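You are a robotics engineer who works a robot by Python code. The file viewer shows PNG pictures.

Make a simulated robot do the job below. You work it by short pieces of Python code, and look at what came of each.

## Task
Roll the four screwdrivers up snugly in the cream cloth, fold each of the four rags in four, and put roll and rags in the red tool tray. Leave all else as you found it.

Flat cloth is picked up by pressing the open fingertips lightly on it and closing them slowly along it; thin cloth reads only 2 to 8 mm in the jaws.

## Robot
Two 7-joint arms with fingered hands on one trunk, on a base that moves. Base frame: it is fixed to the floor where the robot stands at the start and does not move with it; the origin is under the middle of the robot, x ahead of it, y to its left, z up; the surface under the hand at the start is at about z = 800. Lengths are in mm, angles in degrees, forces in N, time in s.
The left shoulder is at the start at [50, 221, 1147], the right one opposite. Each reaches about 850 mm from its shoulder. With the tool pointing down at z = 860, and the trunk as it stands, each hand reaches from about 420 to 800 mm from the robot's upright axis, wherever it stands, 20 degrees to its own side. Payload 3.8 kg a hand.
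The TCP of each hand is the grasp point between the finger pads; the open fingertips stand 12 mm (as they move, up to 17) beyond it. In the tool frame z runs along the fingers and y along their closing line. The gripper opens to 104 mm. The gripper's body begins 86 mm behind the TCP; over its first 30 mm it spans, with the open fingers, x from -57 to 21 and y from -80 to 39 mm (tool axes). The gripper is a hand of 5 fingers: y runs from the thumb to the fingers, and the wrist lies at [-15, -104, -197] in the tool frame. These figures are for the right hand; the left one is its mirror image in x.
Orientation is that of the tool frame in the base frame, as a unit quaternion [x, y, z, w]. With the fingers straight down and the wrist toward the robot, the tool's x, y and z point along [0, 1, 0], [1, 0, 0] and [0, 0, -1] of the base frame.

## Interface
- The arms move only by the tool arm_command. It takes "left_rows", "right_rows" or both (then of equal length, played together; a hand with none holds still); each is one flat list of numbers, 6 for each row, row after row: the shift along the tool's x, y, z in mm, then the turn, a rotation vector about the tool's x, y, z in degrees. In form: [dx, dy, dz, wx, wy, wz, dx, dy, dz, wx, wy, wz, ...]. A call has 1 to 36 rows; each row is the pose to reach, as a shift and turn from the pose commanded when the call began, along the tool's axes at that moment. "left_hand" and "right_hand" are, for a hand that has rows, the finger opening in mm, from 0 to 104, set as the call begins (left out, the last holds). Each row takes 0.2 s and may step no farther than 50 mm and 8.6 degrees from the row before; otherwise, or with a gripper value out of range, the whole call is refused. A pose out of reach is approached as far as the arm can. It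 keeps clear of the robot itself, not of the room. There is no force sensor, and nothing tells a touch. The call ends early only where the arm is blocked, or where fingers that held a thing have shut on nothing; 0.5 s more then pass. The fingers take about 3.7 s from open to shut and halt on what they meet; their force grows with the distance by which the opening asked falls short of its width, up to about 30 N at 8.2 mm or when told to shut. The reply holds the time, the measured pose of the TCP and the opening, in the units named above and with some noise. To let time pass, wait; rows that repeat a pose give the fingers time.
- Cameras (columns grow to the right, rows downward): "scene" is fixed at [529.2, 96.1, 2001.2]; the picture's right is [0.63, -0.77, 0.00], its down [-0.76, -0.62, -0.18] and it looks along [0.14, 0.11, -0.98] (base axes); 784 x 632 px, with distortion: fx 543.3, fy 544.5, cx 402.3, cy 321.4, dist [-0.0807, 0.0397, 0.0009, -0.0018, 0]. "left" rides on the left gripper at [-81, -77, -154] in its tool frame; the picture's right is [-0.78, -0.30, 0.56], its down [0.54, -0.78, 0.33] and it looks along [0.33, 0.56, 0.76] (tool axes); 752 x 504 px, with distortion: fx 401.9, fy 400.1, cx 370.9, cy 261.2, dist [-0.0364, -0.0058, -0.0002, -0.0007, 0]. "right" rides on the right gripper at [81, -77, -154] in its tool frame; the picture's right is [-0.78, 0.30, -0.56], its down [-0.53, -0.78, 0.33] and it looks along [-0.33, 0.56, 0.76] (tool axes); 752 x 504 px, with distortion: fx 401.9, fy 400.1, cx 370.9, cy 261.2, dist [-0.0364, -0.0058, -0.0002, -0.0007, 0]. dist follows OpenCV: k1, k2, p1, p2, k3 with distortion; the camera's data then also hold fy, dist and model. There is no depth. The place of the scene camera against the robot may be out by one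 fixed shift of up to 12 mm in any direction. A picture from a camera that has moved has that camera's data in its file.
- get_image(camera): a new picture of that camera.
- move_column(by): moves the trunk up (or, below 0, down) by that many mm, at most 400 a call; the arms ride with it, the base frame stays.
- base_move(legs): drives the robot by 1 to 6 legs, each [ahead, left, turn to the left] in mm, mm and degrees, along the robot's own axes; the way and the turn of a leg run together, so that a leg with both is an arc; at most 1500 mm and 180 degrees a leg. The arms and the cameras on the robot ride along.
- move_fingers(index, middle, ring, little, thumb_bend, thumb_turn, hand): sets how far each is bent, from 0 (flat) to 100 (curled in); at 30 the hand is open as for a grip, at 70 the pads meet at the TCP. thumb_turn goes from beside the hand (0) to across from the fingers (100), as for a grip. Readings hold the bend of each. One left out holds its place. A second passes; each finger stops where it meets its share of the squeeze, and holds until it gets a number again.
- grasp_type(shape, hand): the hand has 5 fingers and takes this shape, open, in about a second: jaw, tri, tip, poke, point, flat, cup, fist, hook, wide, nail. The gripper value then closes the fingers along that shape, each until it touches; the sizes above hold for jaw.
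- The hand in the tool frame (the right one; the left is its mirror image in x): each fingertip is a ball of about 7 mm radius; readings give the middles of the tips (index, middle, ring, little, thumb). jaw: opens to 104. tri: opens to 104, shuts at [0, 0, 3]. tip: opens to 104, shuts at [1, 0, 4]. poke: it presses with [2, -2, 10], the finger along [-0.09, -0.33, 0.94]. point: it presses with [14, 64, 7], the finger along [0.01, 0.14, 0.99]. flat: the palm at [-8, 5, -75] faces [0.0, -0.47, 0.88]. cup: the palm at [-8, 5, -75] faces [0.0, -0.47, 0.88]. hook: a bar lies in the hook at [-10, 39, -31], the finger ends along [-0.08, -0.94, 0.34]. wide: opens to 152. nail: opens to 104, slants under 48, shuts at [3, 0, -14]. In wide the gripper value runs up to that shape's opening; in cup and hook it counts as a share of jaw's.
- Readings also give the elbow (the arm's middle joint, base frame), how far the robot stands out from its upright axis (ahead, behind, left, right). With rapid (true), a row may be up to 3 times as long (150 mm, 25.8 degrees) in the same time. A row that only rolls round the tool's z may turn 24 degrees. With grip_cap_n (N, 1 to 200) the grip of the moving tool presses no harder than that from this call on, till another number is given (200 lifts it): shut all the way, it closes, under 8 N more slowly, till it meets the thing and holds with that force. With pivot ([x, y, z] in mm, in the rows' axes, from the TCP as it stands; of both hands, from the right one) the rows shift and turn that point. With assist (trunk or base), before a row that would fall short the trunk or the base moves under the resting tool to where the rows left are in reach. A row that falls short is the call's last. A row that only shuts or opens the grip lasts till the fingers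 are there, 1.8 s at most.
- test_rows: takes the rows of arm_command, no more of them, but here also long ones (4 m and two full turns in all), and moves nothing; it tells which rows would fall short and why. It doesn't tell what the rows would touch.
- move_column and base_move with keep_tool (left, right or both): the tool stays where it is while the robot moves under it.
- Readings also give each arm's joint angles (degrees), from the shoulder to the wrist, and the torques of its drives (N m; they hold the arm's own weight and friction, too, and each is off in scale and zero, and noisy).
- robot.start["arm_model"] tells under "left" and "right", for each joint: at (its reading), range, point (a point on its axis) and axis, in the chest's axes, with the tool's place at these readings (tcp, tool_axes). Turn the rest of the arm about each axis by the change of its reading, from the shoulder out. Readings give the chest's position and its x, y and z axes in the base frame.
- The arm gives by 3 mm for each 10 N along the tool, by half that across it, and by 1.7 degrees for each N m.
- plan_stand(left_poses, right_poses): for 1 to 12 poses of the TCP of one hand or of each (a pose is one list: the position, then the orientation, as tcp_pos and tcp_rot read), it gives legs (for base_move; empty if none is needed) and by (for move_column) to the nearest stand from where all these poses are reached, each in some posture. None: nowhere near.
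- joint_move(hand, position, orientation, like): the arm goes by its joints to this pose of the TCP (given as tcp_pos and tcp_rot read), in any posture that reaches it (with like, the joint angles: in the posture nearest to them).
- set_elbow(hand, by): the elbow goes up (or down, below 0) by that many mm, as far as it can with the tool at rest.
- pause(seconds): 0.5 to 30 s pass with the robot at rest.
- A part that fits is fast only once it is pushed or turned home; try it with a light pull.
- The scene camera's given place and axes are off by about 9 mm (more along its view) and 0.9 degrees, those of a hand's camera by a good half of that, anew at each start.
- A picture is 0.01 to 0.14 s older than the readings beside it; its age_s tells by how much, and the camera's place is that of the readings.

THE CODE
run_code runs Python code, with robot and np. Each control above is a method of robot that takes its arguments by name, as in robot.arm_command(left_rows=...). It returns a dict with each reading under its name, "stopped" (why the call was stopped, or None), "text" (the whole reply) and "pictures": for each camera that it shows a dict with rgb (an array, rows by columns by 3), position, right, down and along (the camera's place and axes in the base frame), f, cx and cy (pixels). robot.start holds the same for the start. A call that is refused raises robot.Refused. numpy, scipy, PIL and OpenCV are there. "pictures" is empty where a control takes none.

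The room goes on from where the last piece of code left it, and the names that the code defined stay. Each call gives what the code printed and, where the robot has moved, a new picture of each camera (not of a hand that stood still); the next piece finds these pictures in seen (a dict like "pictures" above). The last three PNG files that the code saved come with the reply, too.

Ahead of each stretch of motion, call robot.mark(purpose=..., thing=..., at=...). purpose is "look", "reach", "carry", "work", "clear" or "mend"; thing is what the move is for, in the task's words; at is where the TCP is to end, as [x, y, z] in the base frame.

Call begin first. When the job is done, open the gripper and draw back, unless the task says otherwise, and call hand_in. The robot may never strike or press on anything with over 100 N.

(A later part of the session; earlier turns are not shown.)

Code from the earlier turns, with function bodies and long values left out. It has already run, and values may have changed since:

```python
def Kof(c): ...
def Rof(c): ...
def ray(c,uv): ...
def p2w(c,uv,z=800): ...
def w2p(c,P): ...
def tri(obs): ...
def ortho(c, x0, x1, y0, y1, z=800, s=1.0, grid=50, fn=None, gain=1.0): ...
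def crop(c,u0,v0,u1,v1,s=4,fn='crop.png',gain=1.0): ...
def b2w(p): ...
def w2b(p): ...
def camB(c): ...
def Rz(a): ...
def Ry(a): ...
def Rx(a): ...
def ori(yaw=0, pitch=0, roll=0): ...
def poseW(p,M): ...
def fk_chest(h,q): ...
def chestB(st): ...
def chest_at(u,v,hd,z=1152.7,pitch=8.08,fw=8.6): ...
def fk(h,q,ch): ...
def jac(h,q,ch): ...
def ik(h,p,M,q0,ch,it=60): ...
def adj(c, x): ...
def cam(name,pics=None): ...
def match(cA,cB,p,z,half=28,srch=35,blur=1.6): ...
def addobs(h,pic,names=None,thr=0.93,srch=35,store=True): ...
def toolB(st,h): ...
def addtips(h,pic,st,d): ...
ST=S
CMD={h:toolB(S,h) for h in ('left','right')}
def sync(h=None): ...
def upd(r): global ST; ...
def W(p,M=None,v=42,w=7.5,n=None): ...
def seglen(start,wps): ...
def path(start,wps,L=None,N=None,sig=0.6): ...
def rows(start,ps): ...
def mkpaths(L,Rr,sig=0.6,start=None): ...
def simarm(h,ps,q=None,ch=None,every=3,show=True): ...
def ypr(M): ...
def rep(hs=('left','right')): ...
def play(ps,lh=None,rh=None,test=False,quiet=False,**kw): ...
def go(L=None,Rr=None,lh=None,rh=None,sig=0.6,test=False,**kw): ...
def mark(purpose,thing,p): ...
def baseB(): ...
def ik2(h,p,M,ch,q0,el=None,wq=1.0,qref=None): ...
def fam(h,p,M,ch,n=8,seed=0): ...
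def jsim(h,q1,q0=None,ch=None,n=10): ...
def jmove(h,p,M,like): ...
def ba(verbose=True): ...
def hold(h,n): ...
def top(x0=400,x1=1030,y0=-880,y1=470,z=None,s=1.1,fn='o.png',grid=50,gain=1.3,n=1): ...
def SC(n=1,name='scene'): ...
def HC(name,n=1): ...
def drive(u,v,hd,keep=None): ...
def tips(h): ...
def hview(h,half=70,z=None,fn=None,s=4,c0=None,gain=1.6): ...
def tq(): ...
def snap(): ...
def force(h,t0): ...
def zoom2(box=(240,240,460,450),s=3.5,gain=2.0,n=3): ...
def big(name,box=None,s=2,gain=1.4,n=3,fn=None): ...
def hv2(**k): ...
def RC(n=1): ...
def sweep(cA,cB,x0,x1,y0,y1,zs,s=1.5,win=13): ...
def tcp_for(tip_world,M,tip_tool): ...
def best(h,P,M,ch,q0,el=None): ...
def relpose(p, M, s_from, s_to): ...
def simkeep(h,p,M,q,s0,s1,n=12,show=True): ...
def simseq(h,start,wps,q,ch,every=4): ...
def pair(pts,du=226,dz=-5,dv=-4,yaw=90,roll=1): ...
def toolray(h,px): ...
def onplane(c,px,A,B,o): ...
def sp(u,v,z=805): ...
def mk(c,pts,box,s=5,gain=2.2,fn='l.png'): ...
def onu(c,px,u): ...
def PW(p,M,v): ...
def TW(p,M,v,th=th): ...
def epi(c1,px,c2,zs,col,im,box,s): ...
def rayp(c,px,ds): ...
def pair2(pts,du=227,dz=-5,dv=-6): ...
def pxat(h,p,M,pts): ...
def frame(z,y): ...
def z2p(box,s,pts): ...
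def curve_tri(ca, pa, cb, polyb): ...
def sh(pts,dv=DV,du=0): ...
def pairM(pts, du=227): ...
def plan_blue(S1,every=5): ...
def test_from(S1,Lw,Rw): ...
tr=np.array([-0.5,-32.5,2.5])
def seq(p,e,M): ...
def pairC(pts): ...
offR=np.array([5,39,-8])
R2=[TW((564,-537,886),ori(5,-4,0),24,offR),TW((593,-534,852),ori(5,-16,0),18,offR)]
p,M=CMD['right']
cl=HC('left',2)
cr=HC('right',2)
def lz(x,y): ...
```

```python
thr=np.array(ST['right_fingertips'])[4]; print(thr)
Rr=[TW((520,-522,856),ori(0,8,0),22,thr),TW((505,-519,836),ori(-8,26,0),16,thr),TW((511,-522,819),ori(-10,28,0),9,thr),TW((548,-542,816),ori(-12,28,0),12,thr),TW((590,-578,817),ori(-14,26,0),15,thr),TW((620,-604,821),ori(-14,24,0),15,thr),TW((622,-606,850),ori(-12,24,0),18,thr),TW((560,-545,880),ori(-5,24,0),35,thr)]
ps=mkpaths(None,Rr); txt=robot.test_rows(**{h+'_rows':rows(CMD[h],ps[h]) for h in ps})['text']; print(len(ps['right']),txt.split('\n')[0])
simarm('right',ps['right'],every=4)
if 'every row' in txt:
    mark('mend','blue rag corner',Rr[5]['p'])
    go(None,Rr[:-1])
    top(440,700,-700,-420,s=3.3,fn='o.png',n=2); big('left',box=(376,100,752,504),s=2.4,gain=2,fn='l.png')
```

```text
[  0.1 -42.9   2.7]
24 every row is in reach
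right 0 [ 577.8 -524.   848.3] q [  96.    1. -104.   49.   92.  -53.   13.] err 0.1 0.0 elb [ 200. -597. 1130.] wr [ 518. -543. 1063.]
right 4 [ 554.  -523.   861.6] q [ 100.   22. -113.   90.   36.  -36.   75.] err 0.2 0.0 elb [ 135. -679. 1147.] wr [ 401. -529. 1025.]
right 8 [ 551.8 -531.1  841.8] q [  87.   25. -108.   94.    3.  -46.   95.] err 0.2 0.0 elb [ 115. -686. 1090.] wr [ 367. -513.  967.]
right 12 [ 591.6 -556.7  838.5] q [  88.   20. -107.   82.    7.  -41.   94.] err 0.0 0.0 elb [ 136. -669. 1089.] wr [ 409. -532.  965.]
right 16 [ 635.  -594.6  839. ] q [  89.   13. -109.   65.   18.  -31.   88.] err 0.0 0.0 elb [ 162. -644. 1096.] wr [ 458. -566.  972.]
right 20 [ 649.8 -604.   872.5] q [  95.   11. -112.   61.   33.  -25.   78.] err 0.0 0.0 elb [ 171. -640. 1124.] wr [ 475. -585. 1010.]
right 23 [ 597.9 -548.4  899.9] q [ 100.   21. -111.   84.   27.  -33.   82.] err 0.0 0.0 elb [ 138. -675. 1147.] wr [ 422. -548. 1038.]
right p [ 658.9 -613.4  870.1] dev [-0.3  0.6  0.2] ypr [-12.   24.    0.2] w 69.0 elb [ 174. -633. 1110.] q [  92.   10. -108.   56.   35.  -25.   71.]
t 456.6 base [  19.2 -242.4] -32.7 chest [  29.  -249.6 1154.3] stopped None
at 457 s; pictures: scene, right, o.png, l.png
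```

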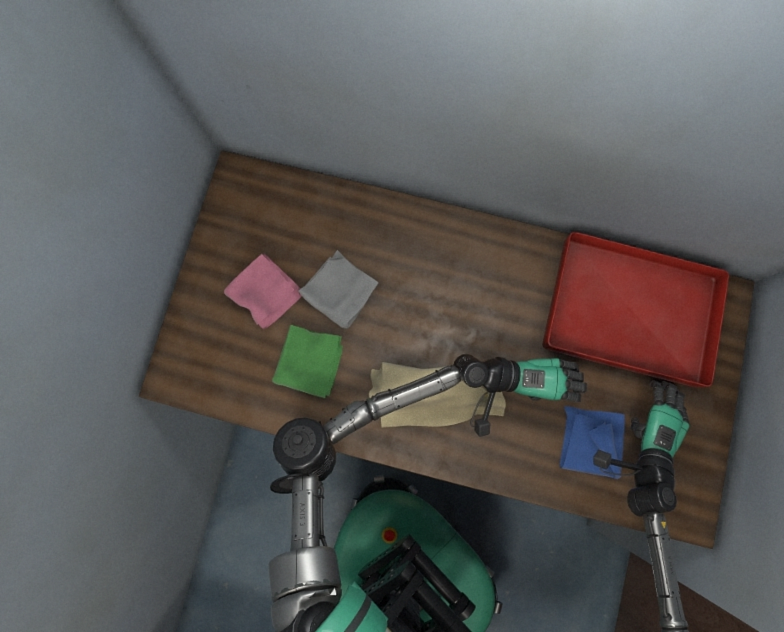

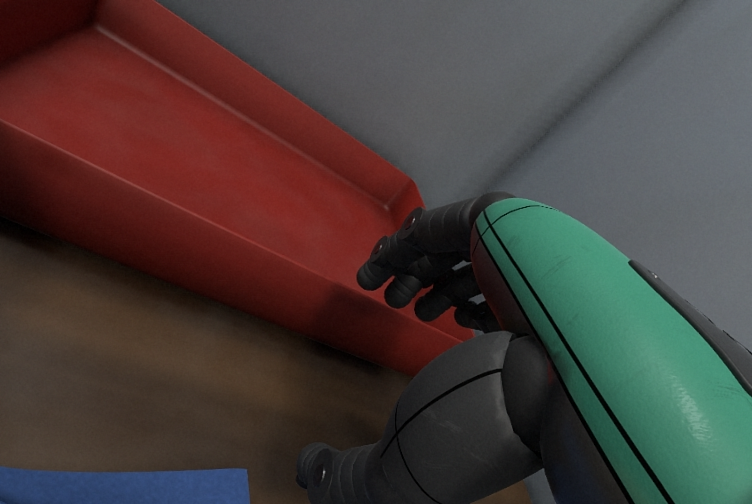

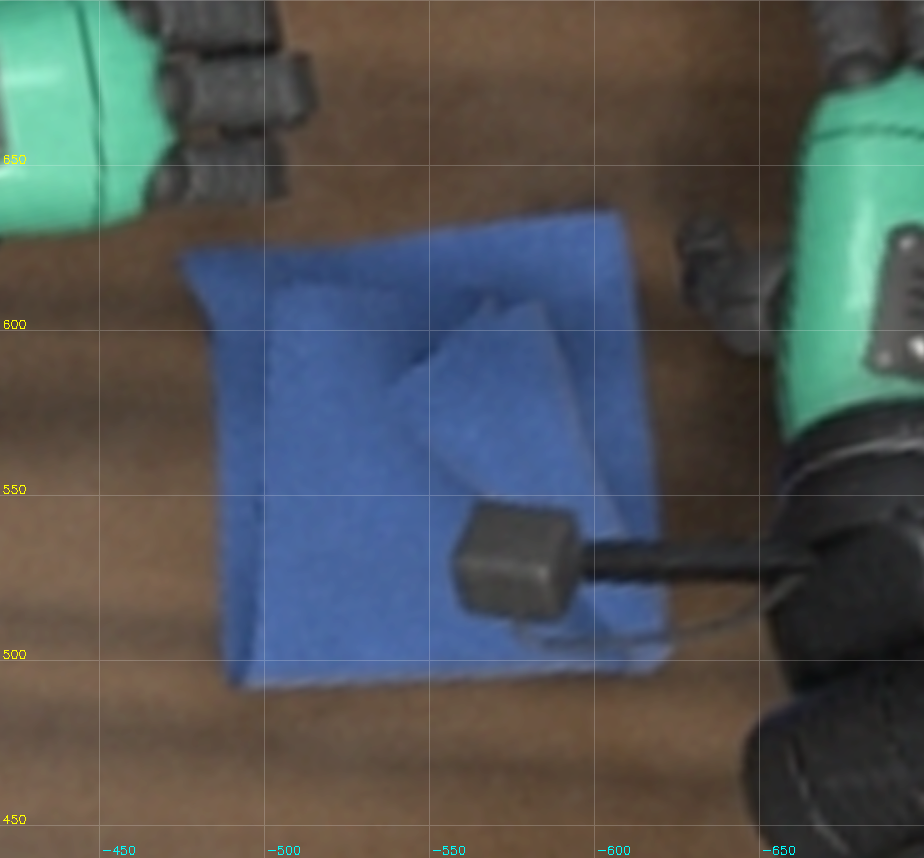

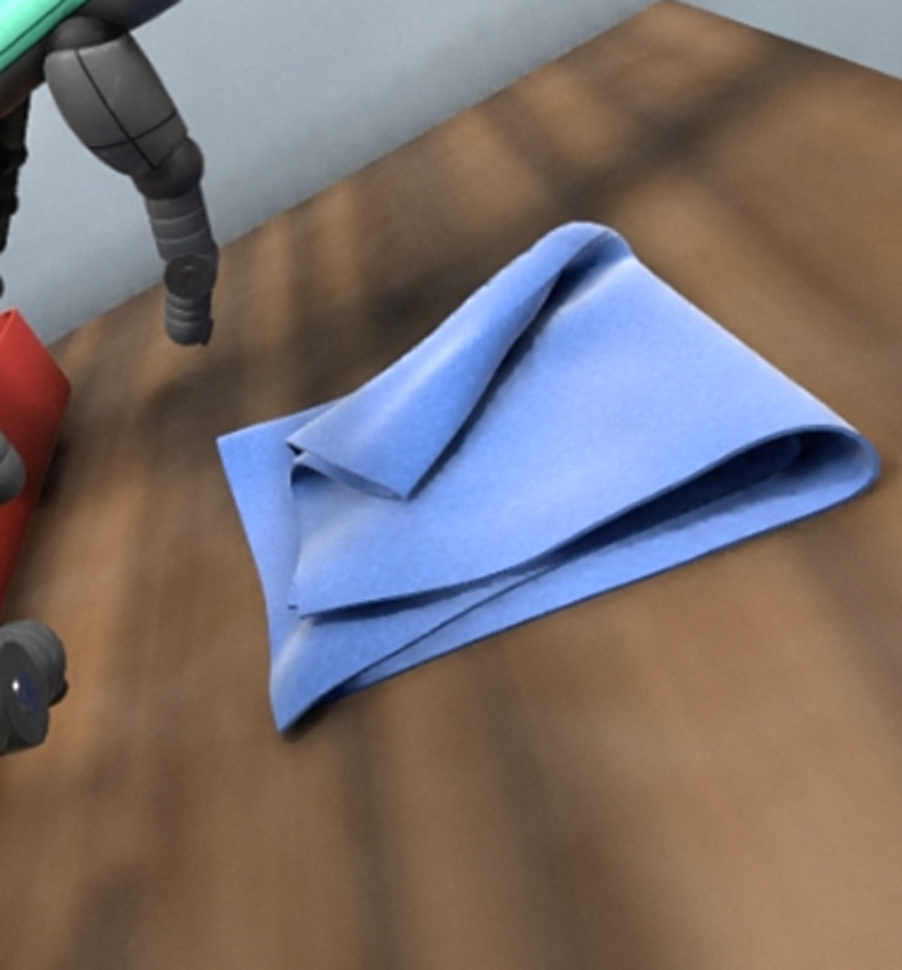

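```python
Rr=[TW((585,-560,862),ori(-25,26,0),26,thr),TW((560,-512,845),ori(-48,28,0),22,thr),TW((561,-510,815),ori(-50,28,0),10,thr),TW((574,-538,812),ori(-52,28,0),11,thr),TW((593,-575,813),ori(-52,28,0),13,thr),TW((611,-612,815),ori(-52,26,0),14,thr),TW((619,-630,826),ori(-52,26,0),14,thr),TW((615,-628,870),ori(-40,26,0),22,thr)]
L=[W((610,-380,950),ori(-72,35,-2),v=35),W((560,-280,1000),ori(-60,30,0),v=35)]
ps=mkpaths(None,Rr); pl=mkpaths(L,None)['left']; pl=pl+[pl[-1]]*(len(ps['right'])-len(pl)); ps['left']=pl
txt=robot.test_rows(**{h+'_rows':rows(CMD[h],ps[h]) for h in ps})['text']; print(len(ps['right']),txt.split('\n')[0])
simarm('right',ps['right'],every=5)
if 'every row' in txt:
    mark('mend','blue rag corner',Rr[6]['p'])
    play(ps)
    top(440,700,-700,-420,s=3.3,fn='o.png',n=2); big('left',s=1.5,gain=2,fn='l.png')
```

```text
22 every row is in reach
right 0 [ 648.8 -604.2  873.3] q [  91.   12. -105.   62.   28.  -32.   78.] err 0.1 0.0 elb [ 168. -640. 1108.] wr [ 474. -572. 1010.]
right 5 [ 586.1 -540.9  864.7] q [  86.    2. -102.   73.   15.  -81.  103.] err 0.0 0.0 elb [ 190. -598. 1081.] wr [ 450. -416.  990.]
right 10 [ 593.8 -560.4  835.3] q [  83.   -1. -103.   64.   14.  -79.  105.] err 0.2 0.0 elb [ 195. -579. 1065.] wr [ 467. -425.  960.]
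right 15 [ 622.5 -618.3  835.8] q [  83.   -2. -102.   50.   16.  -68.  100.] err 0.0 0.0 elb [ 199. -573. 1067.] wr [ 498. -483.  963.]
right 20 [ 643.1 -654.2  879. ] q [ 88.   4. -99.  52.  21. -57.  90.] err 0.0 0.0 elb [ 189. -605. 1092.] wr [ 502. -541. 1011.]
right 21 [ 643.6 -652.1  891.2] q [ 89.   6. -99.  56.  22. -56.  88.] err 0.0 0.0 elb [ 183. -617. 1099.] wr [ 496. -548. 1023.]
right p [ 643.7 -652.1  891.5] dev [ 0.1 -0.   0.3] ypr [-39.8  26.   -0.1] w 69.0 elb [ 178. -616. 1073.] q [ 83.   7. -87.  56.  14. -57.  81.]
left p [ 559.8 -279.8 1000.3] dev [-0.2  0.2  0.3] ypr [-60.1  30.1   0.1] w 25.2 elb [ 317.  175. 1165.] q [ 78. 102. -77. 134.  69. -16.  20.]
t 461.5 base [  19.2 -242.4] -32.7 chest [  29.4 -250.1 1153.2] stopped None
at 462 s; pictures: scene, right, left, o.png, l.png
```

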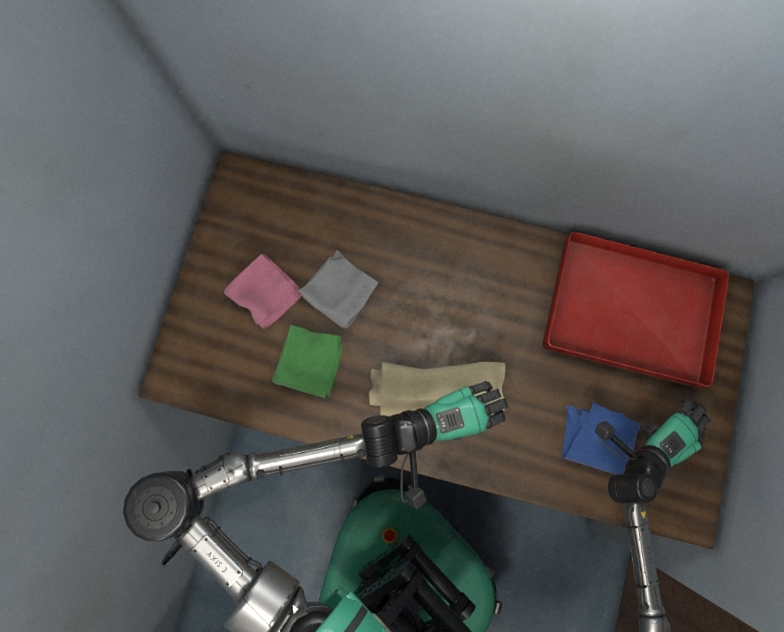

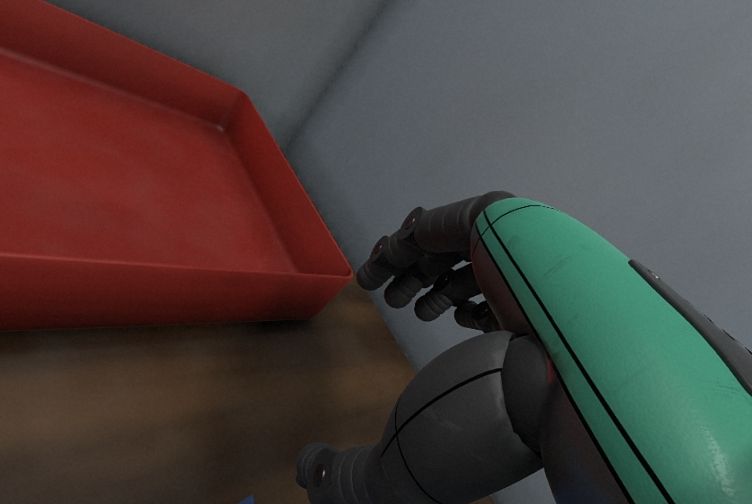

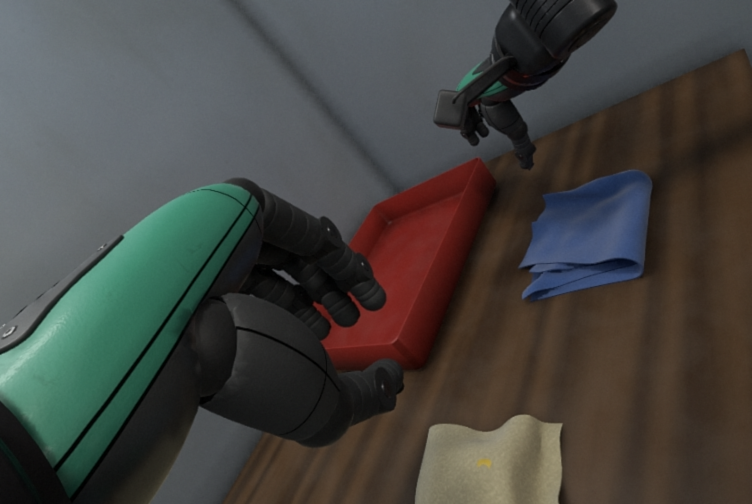

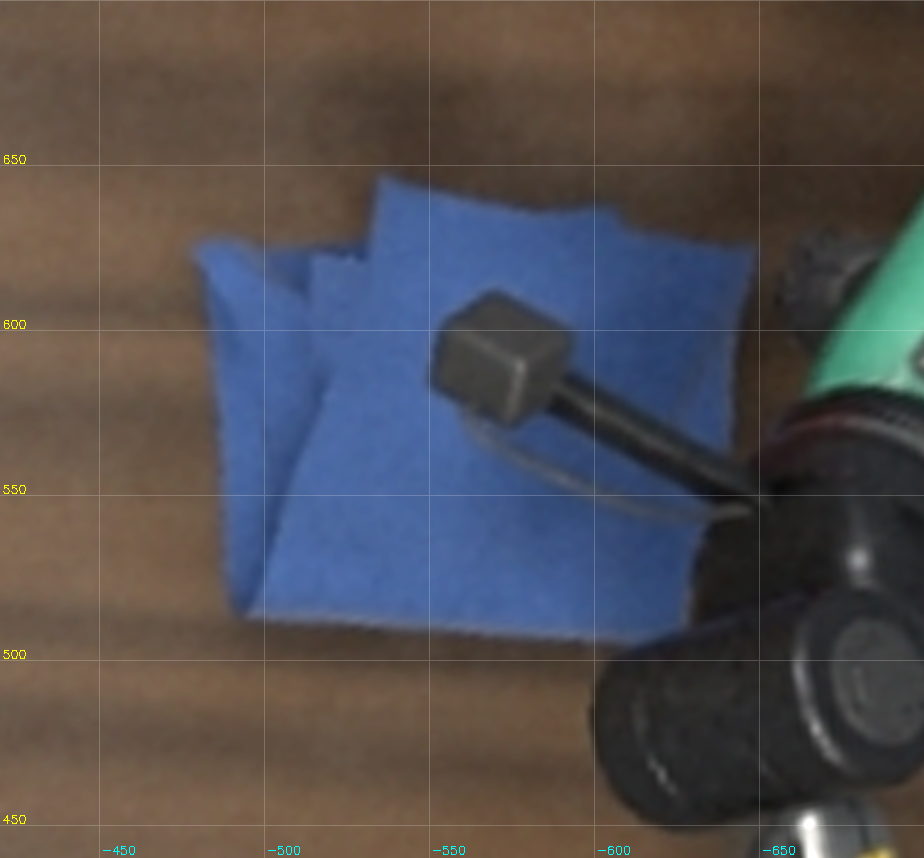

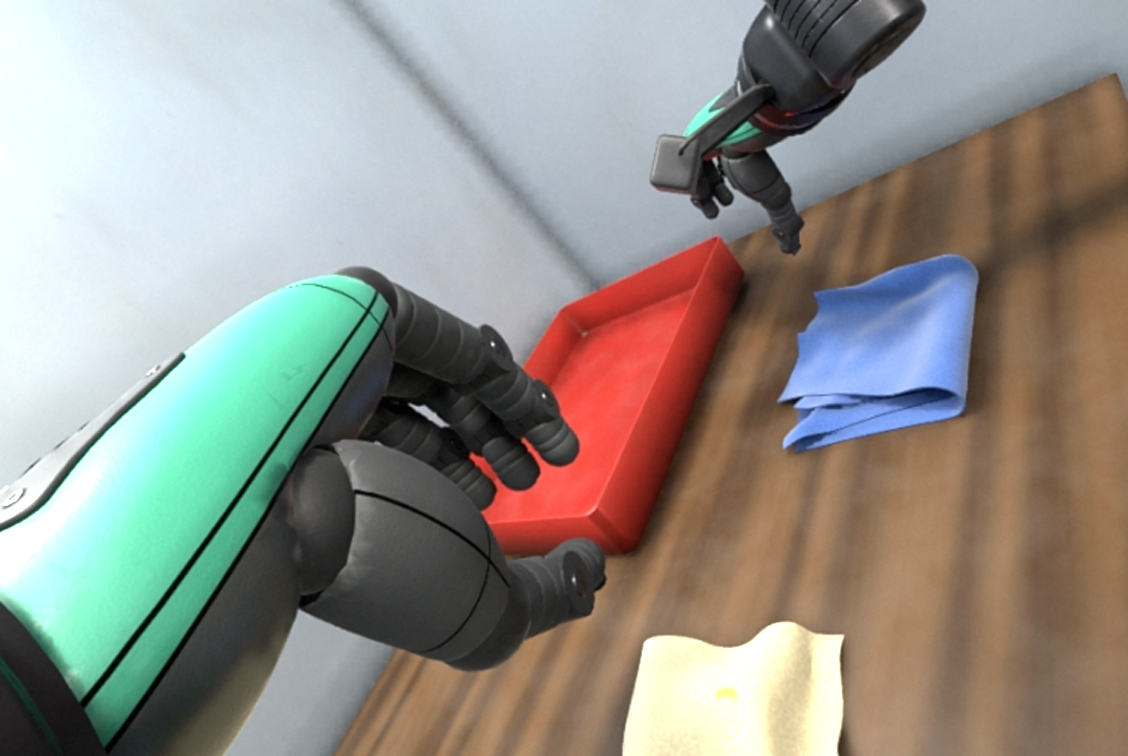

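```python
cl=HC('left',3); cs=HC('scene',3)
mk(cl,[],(500,155,680,320),s=6,gain=2.0,fn='l.png')
def sc(u,v): return w2p(cs,np.array([[u,v,800.5]]))[0]
for nm,a,b in [('O corner',(520,268),(646.5,-536)),('I corner',(530,271),(622.5,-514)),('low corner',(522.5,297),(626,-478)),('T',(543,195),(625,-648.5)),('near-left',(644,268),(513,-492))]:
    P,e=tri([(cl,np.array(a,float)),(cs,sc(*b)*1.0)]); print(nm,P,e)
```

```text
O corner [ 647.1 -538.5  793.5] [array([-0.1,  0.1]), array([0. , 0.1])]
I corner [ 621.4 -511.3  809.9] [array([-0.3,  0.2]), array([0.1, 0.2])]
low corner [ 624.9 -476.5  807.4] [array([-0.5,  0.4]), array([0.2, 0.3])]
T [ 623.6 -642.   815.7] [array([-0.,  0.]), array([0., 0.])]
near-left [ 512.7 -491.2  803.9] [array([-0.4,  0.2]), array([0. , 0.2])]
at 462 s; pictures: l.png
```

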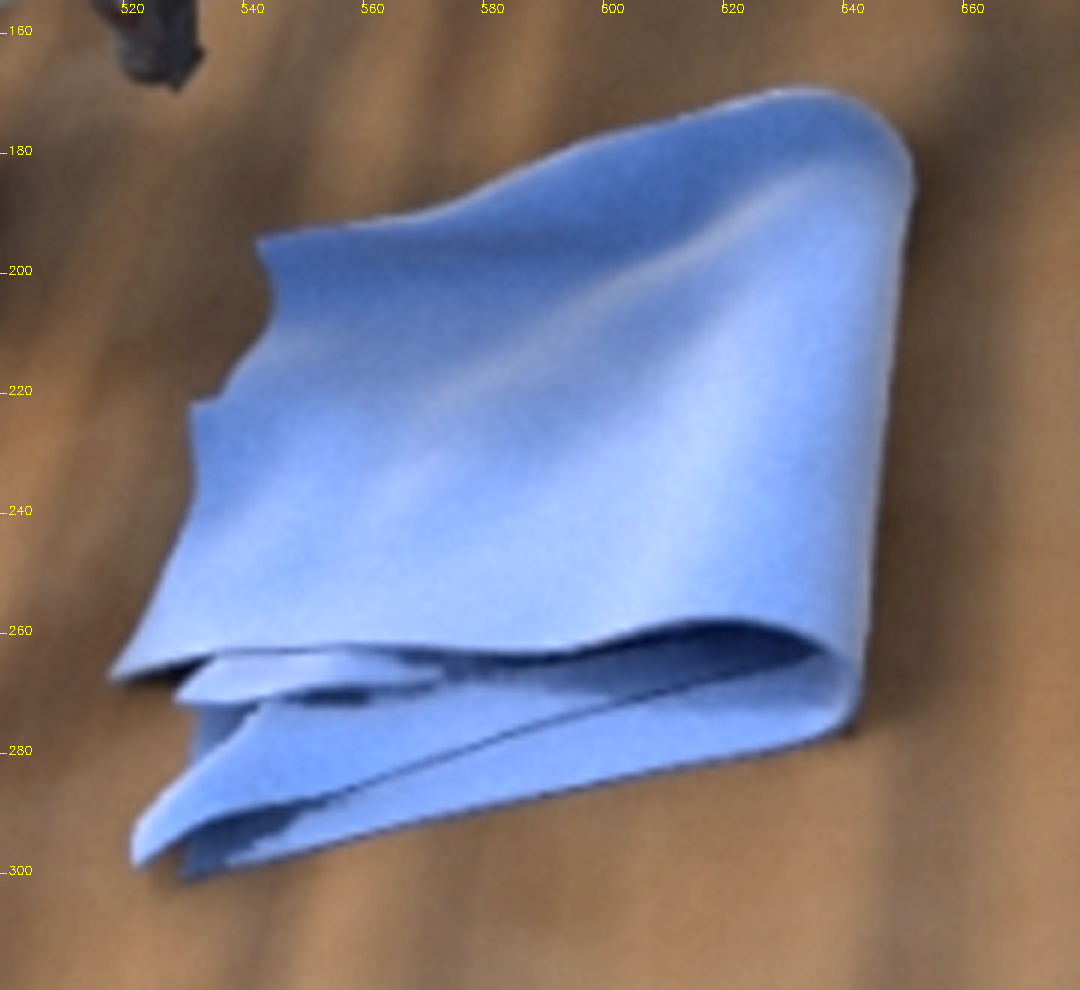

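```python
Mt=ori(-45,30,0)
Rr=[TW((630,-545,860),Mt,30,tr),TW((636,-531,822),Mt,16,tr)]
ps=mkpaths(None,Rr); txt=robot.test_rows(**{h+'_rows':rows(CMD[h],ps[h]) for h in ps})['text']; print(txt.split('\n')[0])
if 'every row' in txt:
    mark('mend','blue rag corner',Rr[-1]['p'])
    go(None,Rr,rh=50)
    cr=HC('right',3); cl=HC('left',3); t=tips('right')[4]; print(t)
    mk(cr,[[t[0],t[1],796]],(130,300,450,504),s=3.5,gain=2.4,fn='r.png'); mk(cl,[],(480,155,680,320),s=5,gain=2.0,fn='l.png')
    top(440,700,-700,-420,s=3.3,fn='o.png',n=2)
```

```text
every row is in reach
right p [ 655.5 -549.1  840.6] dev [0.1 0.5 0.2] ypr [-44.6  29.8  -0.2] w 50.2 elb [ 208. -525. 1046.] q [ 77. -12. -92.  42.   3. -65.  94.]
t 463.5 base [  19.2 -242.4] -32.7 chest [  29.1 -249.8 1154.1] stopped None
[ 636.3 -530.4  821.3]
at 464 s; pictures: scene, right, r.png, l.png, o.png
```

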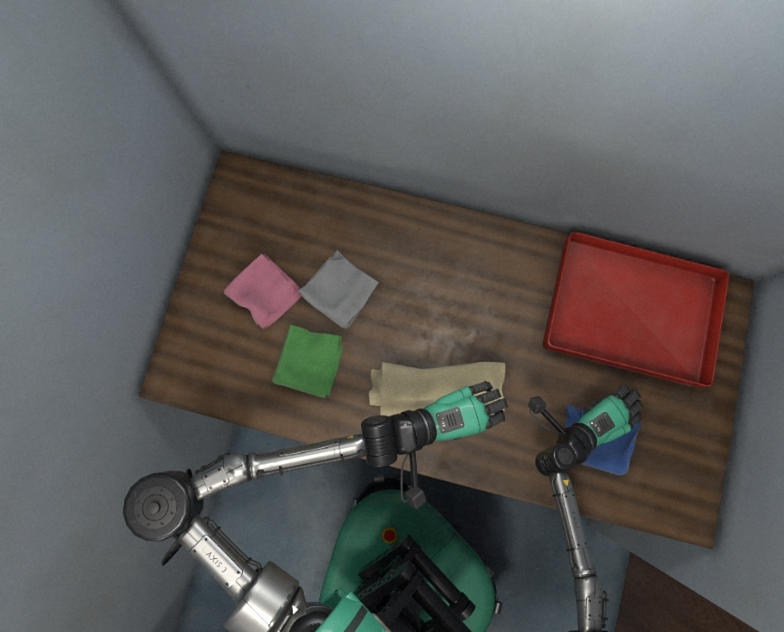

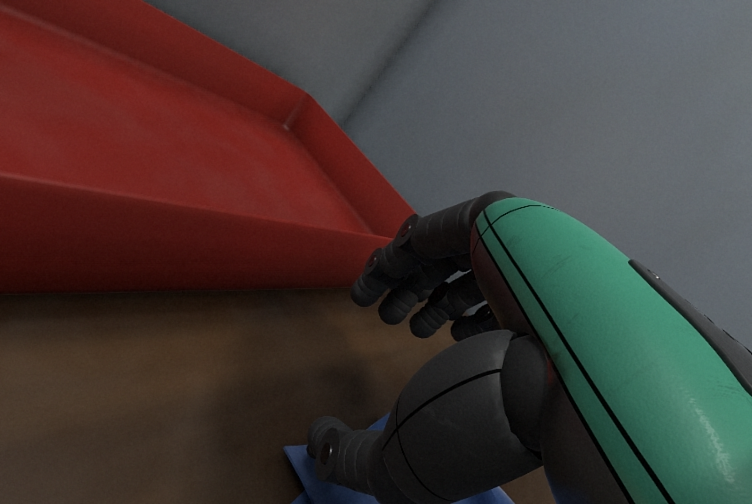

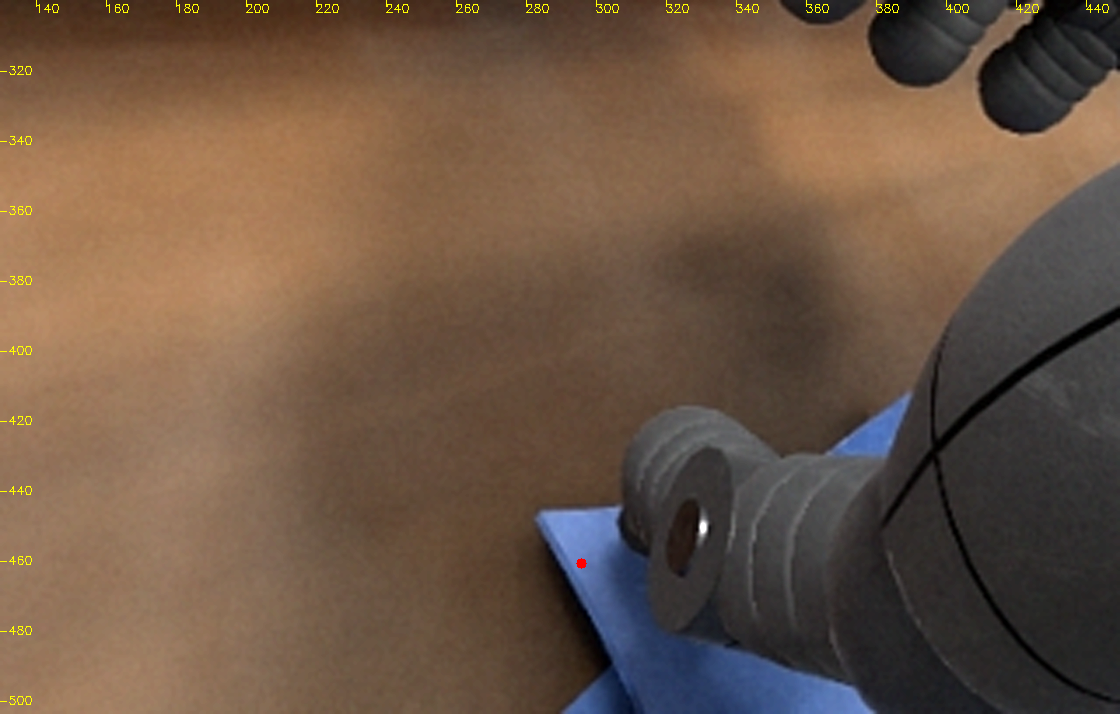

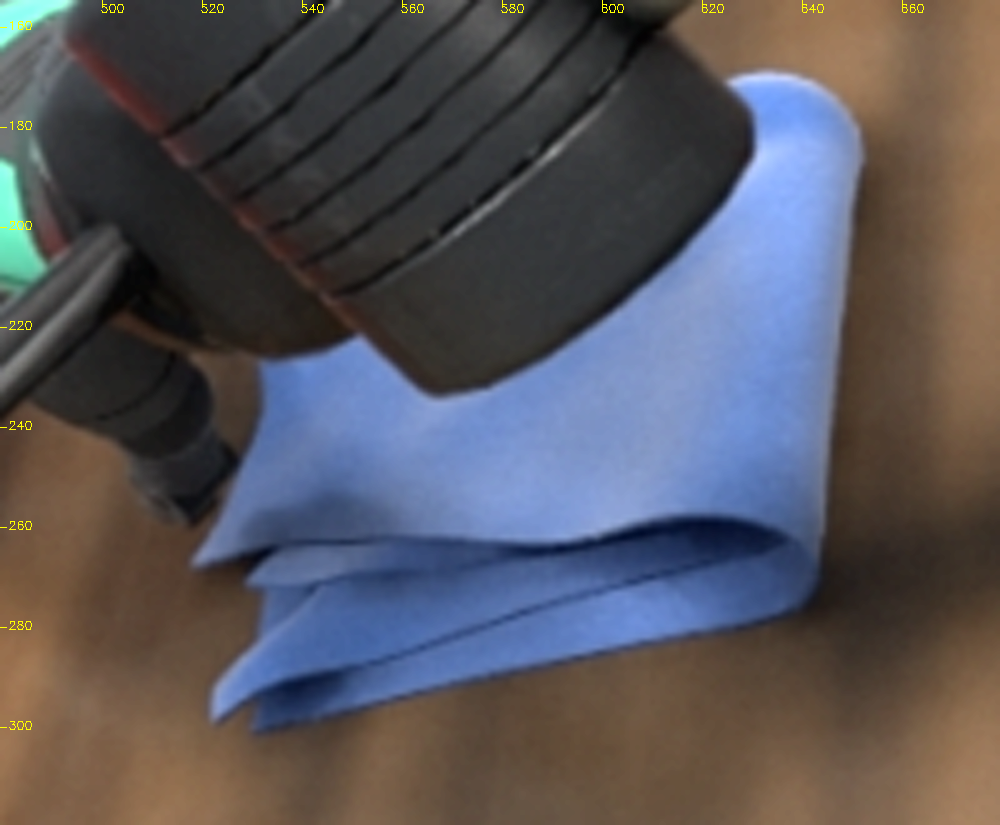

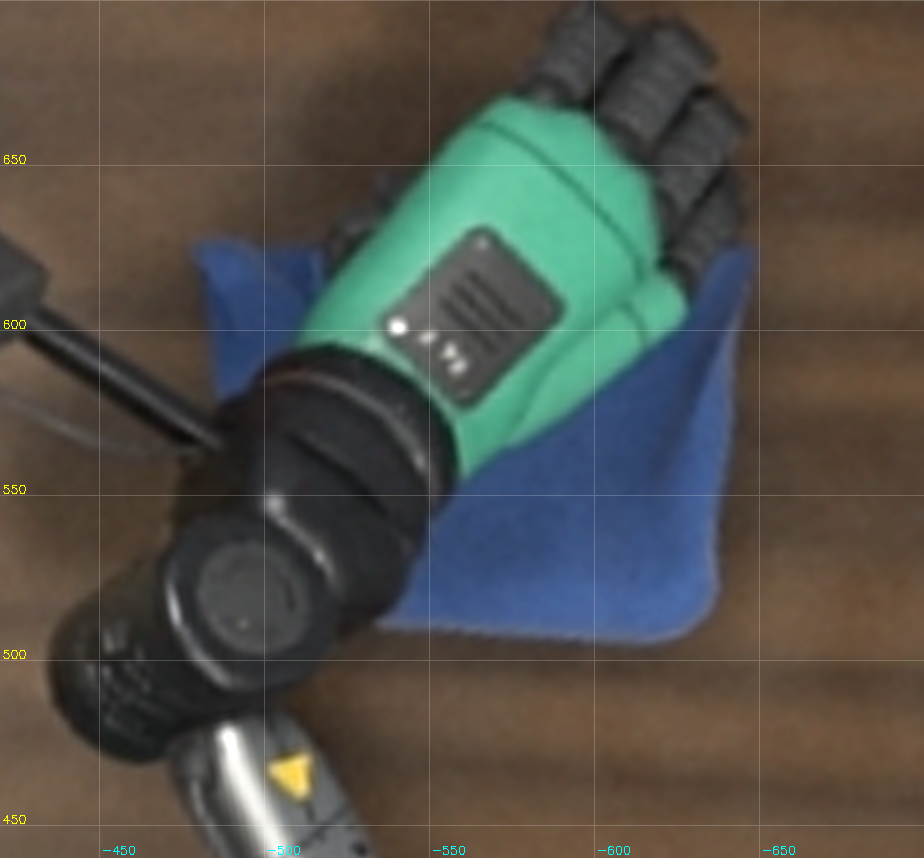

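```python
for z in (795.5,798,801): print(z,p2w(cr,np.array([[282.5,446],[306,444.5],[366,429],[389,412],[303,491],[290,503]],float),z).round(1)[:,:2].tolist())
```

```text
795.5 [[644.4, -528.4], [640.4, -540.6], [632.8, -583.2], [634.4, -610.1], [624.4, -526.6], [623.4, -518.2]]
798 [[643.9, -526.2], [639.9, -538.2], [632.5, -580.0], [634.1, -606.4], [624.3, -524.4], [623.2, -516.1]]
801 [[643.3, -523.5], [639.4, -535.2], [632.2, -576.1], [633.7, -602.0], [624.1, -521.7], [623.1, -513.6]]
at 464 s; pictures: none, as the robot has not moved
```

```python
Rr=[TW((633.5,-534,808),Mt,9,tr),TW((633.5,-534,800.7),Mt,5,tr),W(tcp_for((633.5,-534,800.7),Mt,tr),Mt,n=1),TW((632,-490,800.7),Mt,9,tr)]
mark('mend','blue rag corner',Rr[-1]['p'])
go(None,Rr,sig=0.4)
go(None,[TW((632,-490,810),Mt,8,tr),TW((632,-490,836),Mt,16,tr),TW((640,-480,880),ori(-40,30,0),25,tr)],sig=0.4)
top(440,700,-700,-420,s=3.3,fn='o.png',n=2); cl=HC('left',3); mk(cl,[],(480,155,680,320),s=5,gain=2.0,fn='l.png');
```

```text
right p [ 651.6 -509.7  822.8] dev [ 0.2 -1.   3.7] ypr [-44.7  29.8  -0.2] w 50.0 elb [ 212. -494. 1040.] q [ 75. -17. -95.  38.   3. -66.  98.]
t 466.0 base [  19.2 -242.4] -32.7 chest [  28.2 -249.6 1154. ] stopped None
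right p [ 660.8 -497.   899. ] dev [-0.2 -0.1  0.6] ypr [-40.1  29.8   0. ] w 50.5 elb [ 216. -531. 1071.] q [ 82. -11. -91.  52.   8. -70.  90.]
t 467.7 base [  19.2 -242.4] -32.7 chest [  29.  -249.6 1154.5] stopped None
at 468 s; pictures: scene, right, o.png, l.png
```

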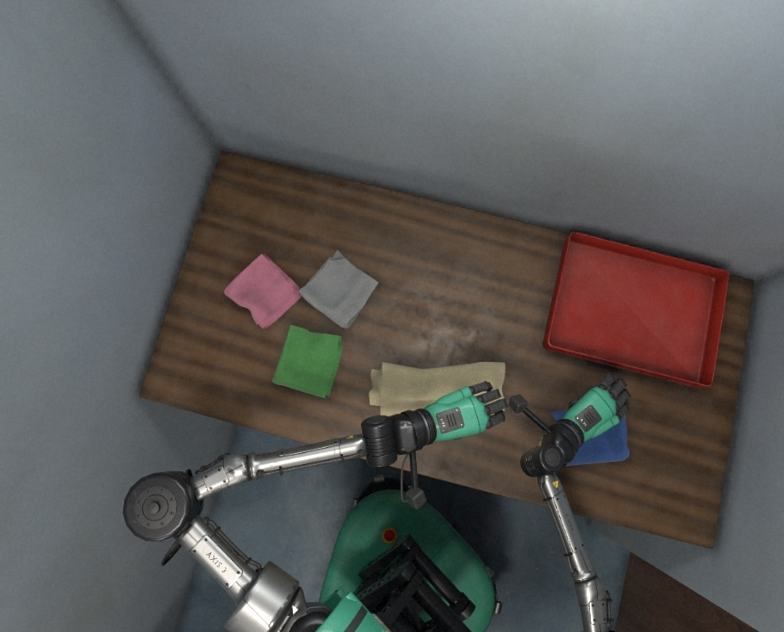

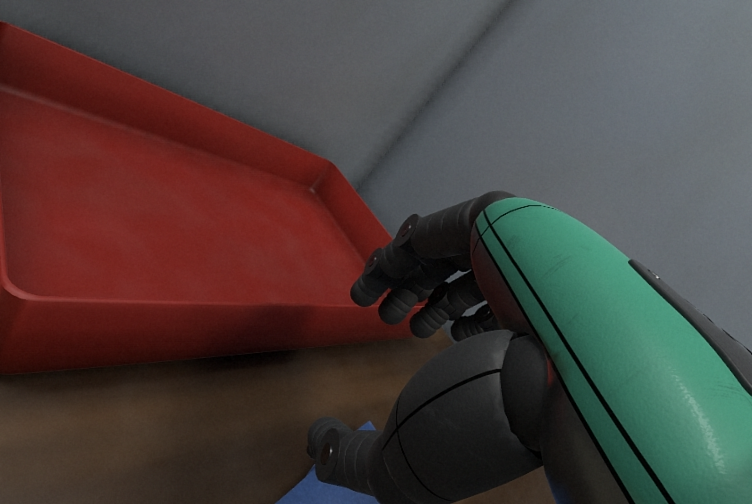

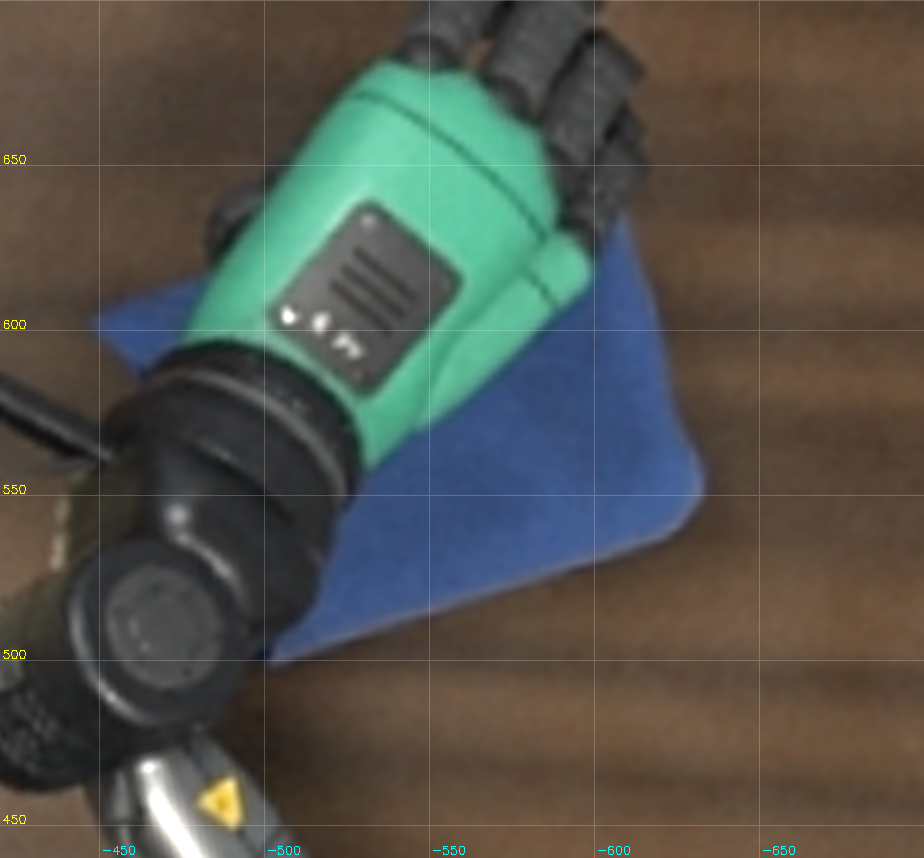

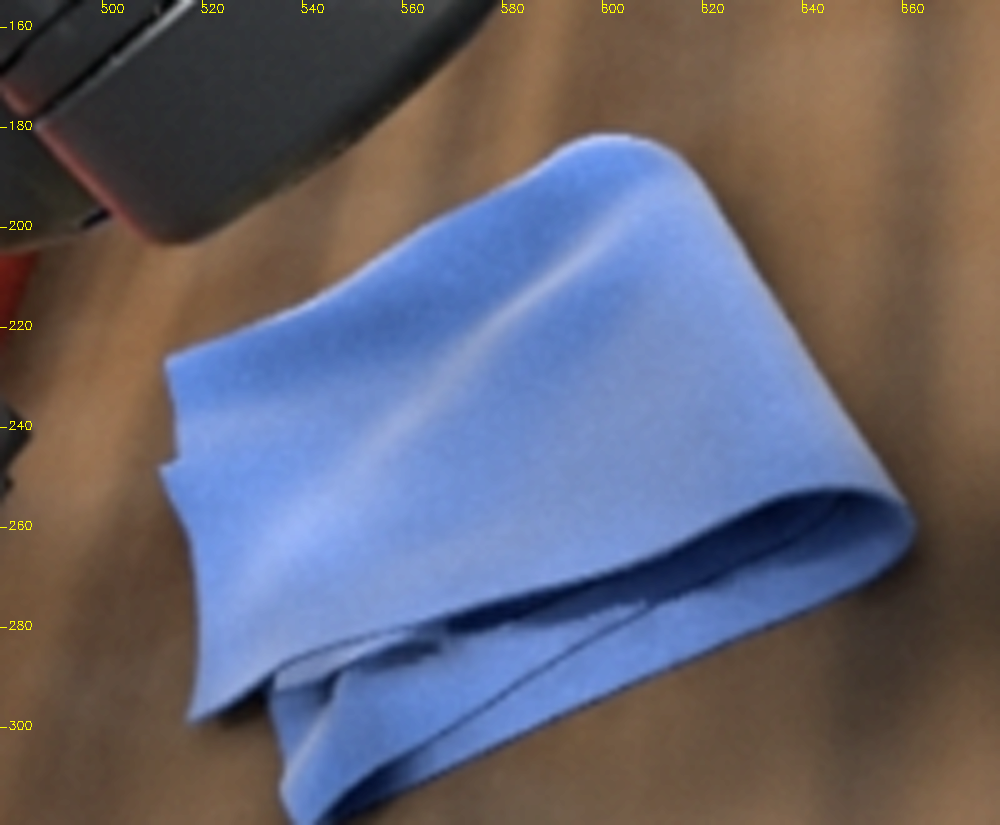

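```python
Rr=[W((600,-580,950),ori(-30,30,0),v=35),W((490,-660,990),ori(-22,28,0),v=35)]
ps=mkpaths(None,Rr); txt=robot.test_rows(**{h+'_rows':rows(CMD[h],ps[h]) for h in ps})['text']; print(txt.split('\n')[0])
q=simarm('right',ps['right'],every=2)
if 'every row' in txt:
    mark('clear','blue rag',Rr[-1]['p'])
    go(None,Rr)
    top(470,690,-660,-420,s=4.2,fn='o.png',n=4,grid=20,gain=1.6); big('right',s=1.5,gain=2,fn='r.png')
```

```text
every row is in reach
right 0 [ 651.3 -510.1  906.6] q [ 82.  -6. -91.  60.   8. -70.  89.] err 0.0 0.0 elb [ 206. -558. 1072.] wr [ 494. -404. 1025.]
right 2 [ 618.4 -554.8  934.3] q [ 85.  10. -89.  78.  11. -69.  85.] err 0.0 0.0 elb [ 169. -631. 1083.] wr [ 452. -464. 1053.]
right 4 [ 577.1 -596.5  958.2] q [ 87.  25. -88.  93.  15. -65.  81.] err 0.0 0.0 elb [ 120. -685. 1097.] wr [ 404. -520. 1078.]
right 6 [ 527.4 -632.8  976.4] q [ 88.  38. -87. 104.  20. -60.  76.] err 0.0 0.0 elb [  61. -722. 1110.] wr [ 352. -568. 1099.]
right 8 [ 490. -660.  990.] q [ 90.  49. -86. 111.  25. -55.  72.] err 0.0 0.0 elb [  13. -740. 1121.] wr [ 313. -605. 1115.]
right p [ 489.6 -659.7  990.2] dev [-0.4  0.3  0.2] ypr [-21.9  28.   -0.3] w 50.5 elb [  13. -740. 1119.] q [ 89.  49. -86. 111.  25. -56.  71.]
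t 470.0 base [  19.2 -242.4] -32.7 chest [  29.  -249.6 1154.7] stopped None
at 470 s; pictures: scene, right, o.png, r.png
```

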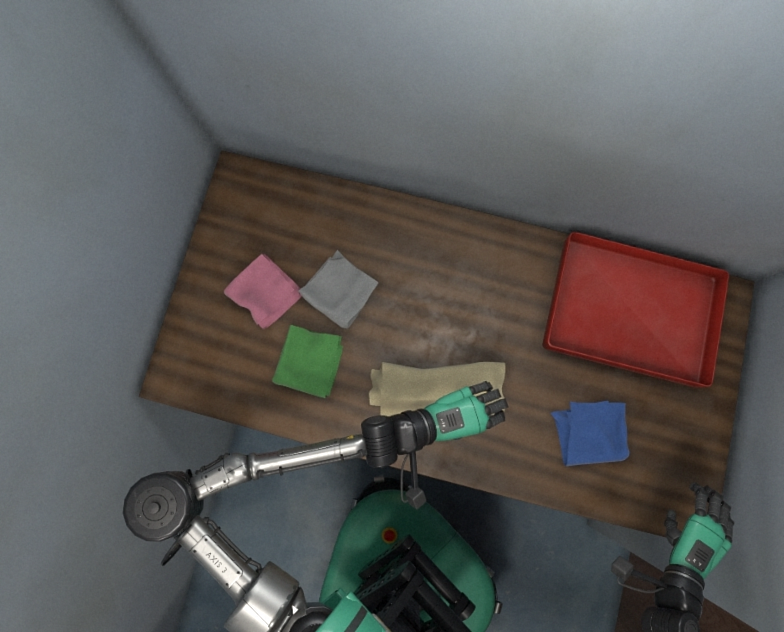

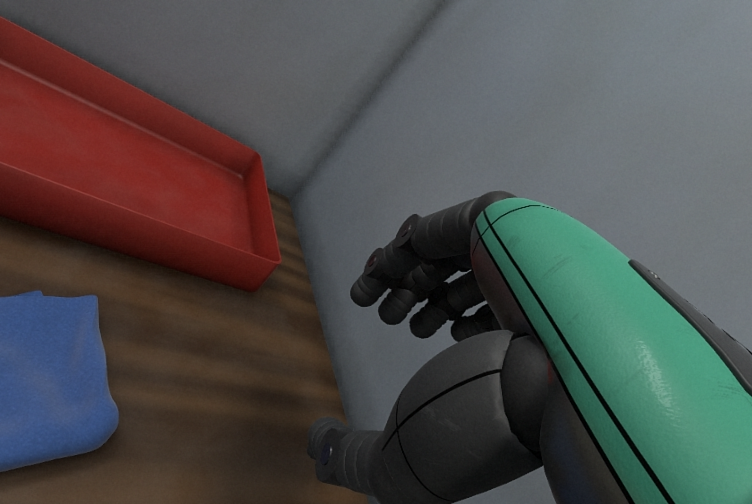

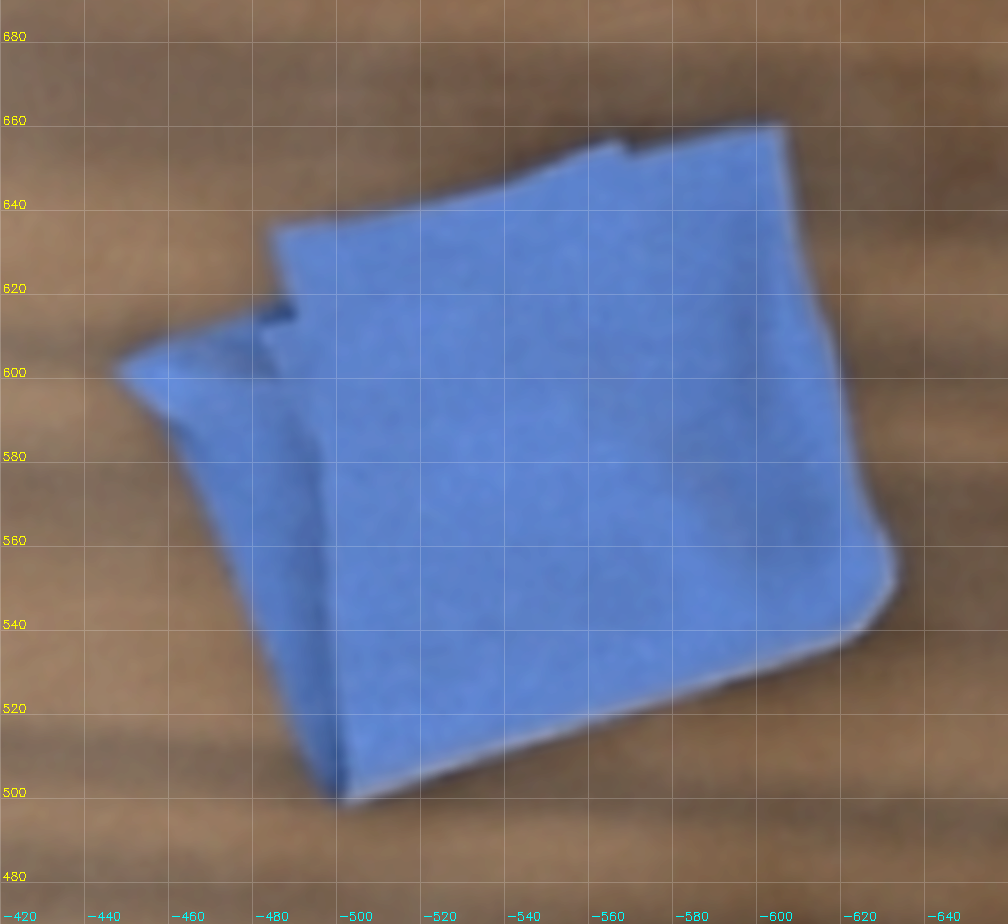

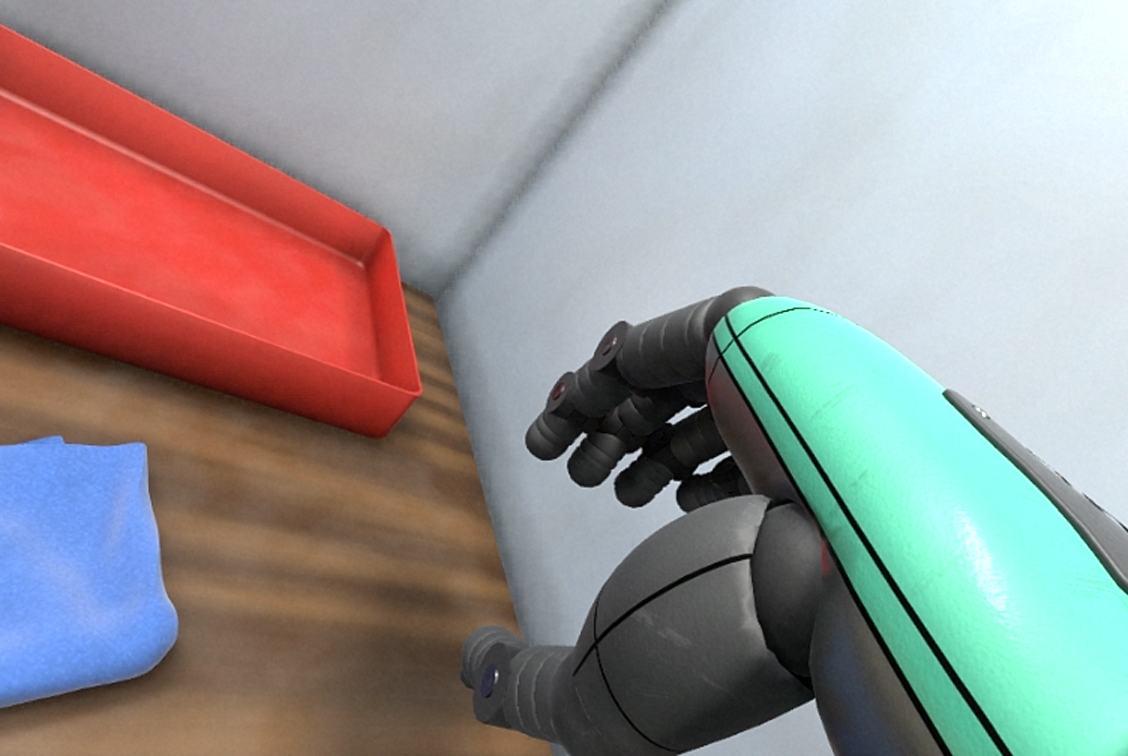

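```python
t24=np.array([0,-19.5,2.8]); t16=np.array([0,-15.5,3.])
Mr3=ori(-10,24,14); Ml3=ori(-72,34,0)
L=[TW((610,-420,900),ori(-68,33,0),40,t16),TW((629,-478,822),Ml3,22,t16)]
Rr=[TW((620,-600,900),ori(-14,26,8),40,t24),TW((660,-555,818),Mr3,22,t24)]
L2=[TW((629,-484,804),Ml3,8,t16)]; R2=[TW((652,-553,802),Mr3,8,t24)]
ps=mkpaths(L+L2,Rr+R2); txt=robot.test_rows(**{h+'_rows':rows(CMD[h],ps[h]) for h in ps})['text']; print(txt)
simarm('right',ps['right'],every=4); simarm('left',ps['left'],every=4);
```

```text
every row is in reach
left fingertips at the last pose, as now bent (base frame): [[791.0, -195.0, 823.0], [804.0, -184.0, 823.0], [813.0, -171.0, 826.0], [822.0, -157.0, 839.0], [772.0, -167.0, 802.0]]
right fingertips at the last pose, as now bent (base frame): [[869.0, -205.0, 824.0], [875.0, -220.0, 820.0], [881.0, -236.0, 819.0], [883.0, -253.0, 828.0], [814.0, -226.0, 797.0]]
right 0 [ 507.5 -653.3  980.5] q [ 88.  46. -86. 107.  24. -53.  71.] err 0.0 0.0 elb [  27. -735. 1114.] wr [ 329. -604. 1106.]
right 4 [ 625.5 -607.3  914.8] q [ 85.  23. -89.  74.  31. -32.  64.] err 0.0 0.0 elb [ 125. -678. 1088.] wr [ 442. -602. 1043.]
right 8 [ 667.4 -568.6  846.5] q [ 83.   8. -96.  50.  46. -15.  54.] err 0.1 0.0 elb [ 172. -621. 1070.] wr [ 486. -593.  976.]
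right 12 [ 668.3 -556.6  812.4] q [  81.    4. -101.   43.   53.   -9.   50.] err 0.1 0.0 elb [ 181. -601. 1058.] wr [ 488. -588.  942.]
left 0 [ 566.5 -298.1  989.3] q [ 78.  97. -79. 131.  62. -16.  25.] err 0.0 0.0 elb [ 337.  164. 1157.] wr [ 488. -125. 1107.]
left 4 [ 610.6 -420.5  915.6] q [ 75.  68. -84. 107.  44. -10.  35.] err 0.0 0.0 elb [ 430.   63. 1099.] wr [ 550. -235. 1025.]
left 8 [ 628.5 -475.9  850.2] q [ 75.  53. -91.  89.  44.  -0.  32.] err 0.0 0.0 elb [ 452.   -4. 1071.] wr [ 579. -285.  956.]
left 12 [ 632.5 -494.6  815.2] q [ 73.  47. -92.  80.  44.   4.  31.] err 0.0 0.0 elb [ 454.  -32. 1054.] wr [ 586. -303.  920.]
at 470 s; pictures: scene
```

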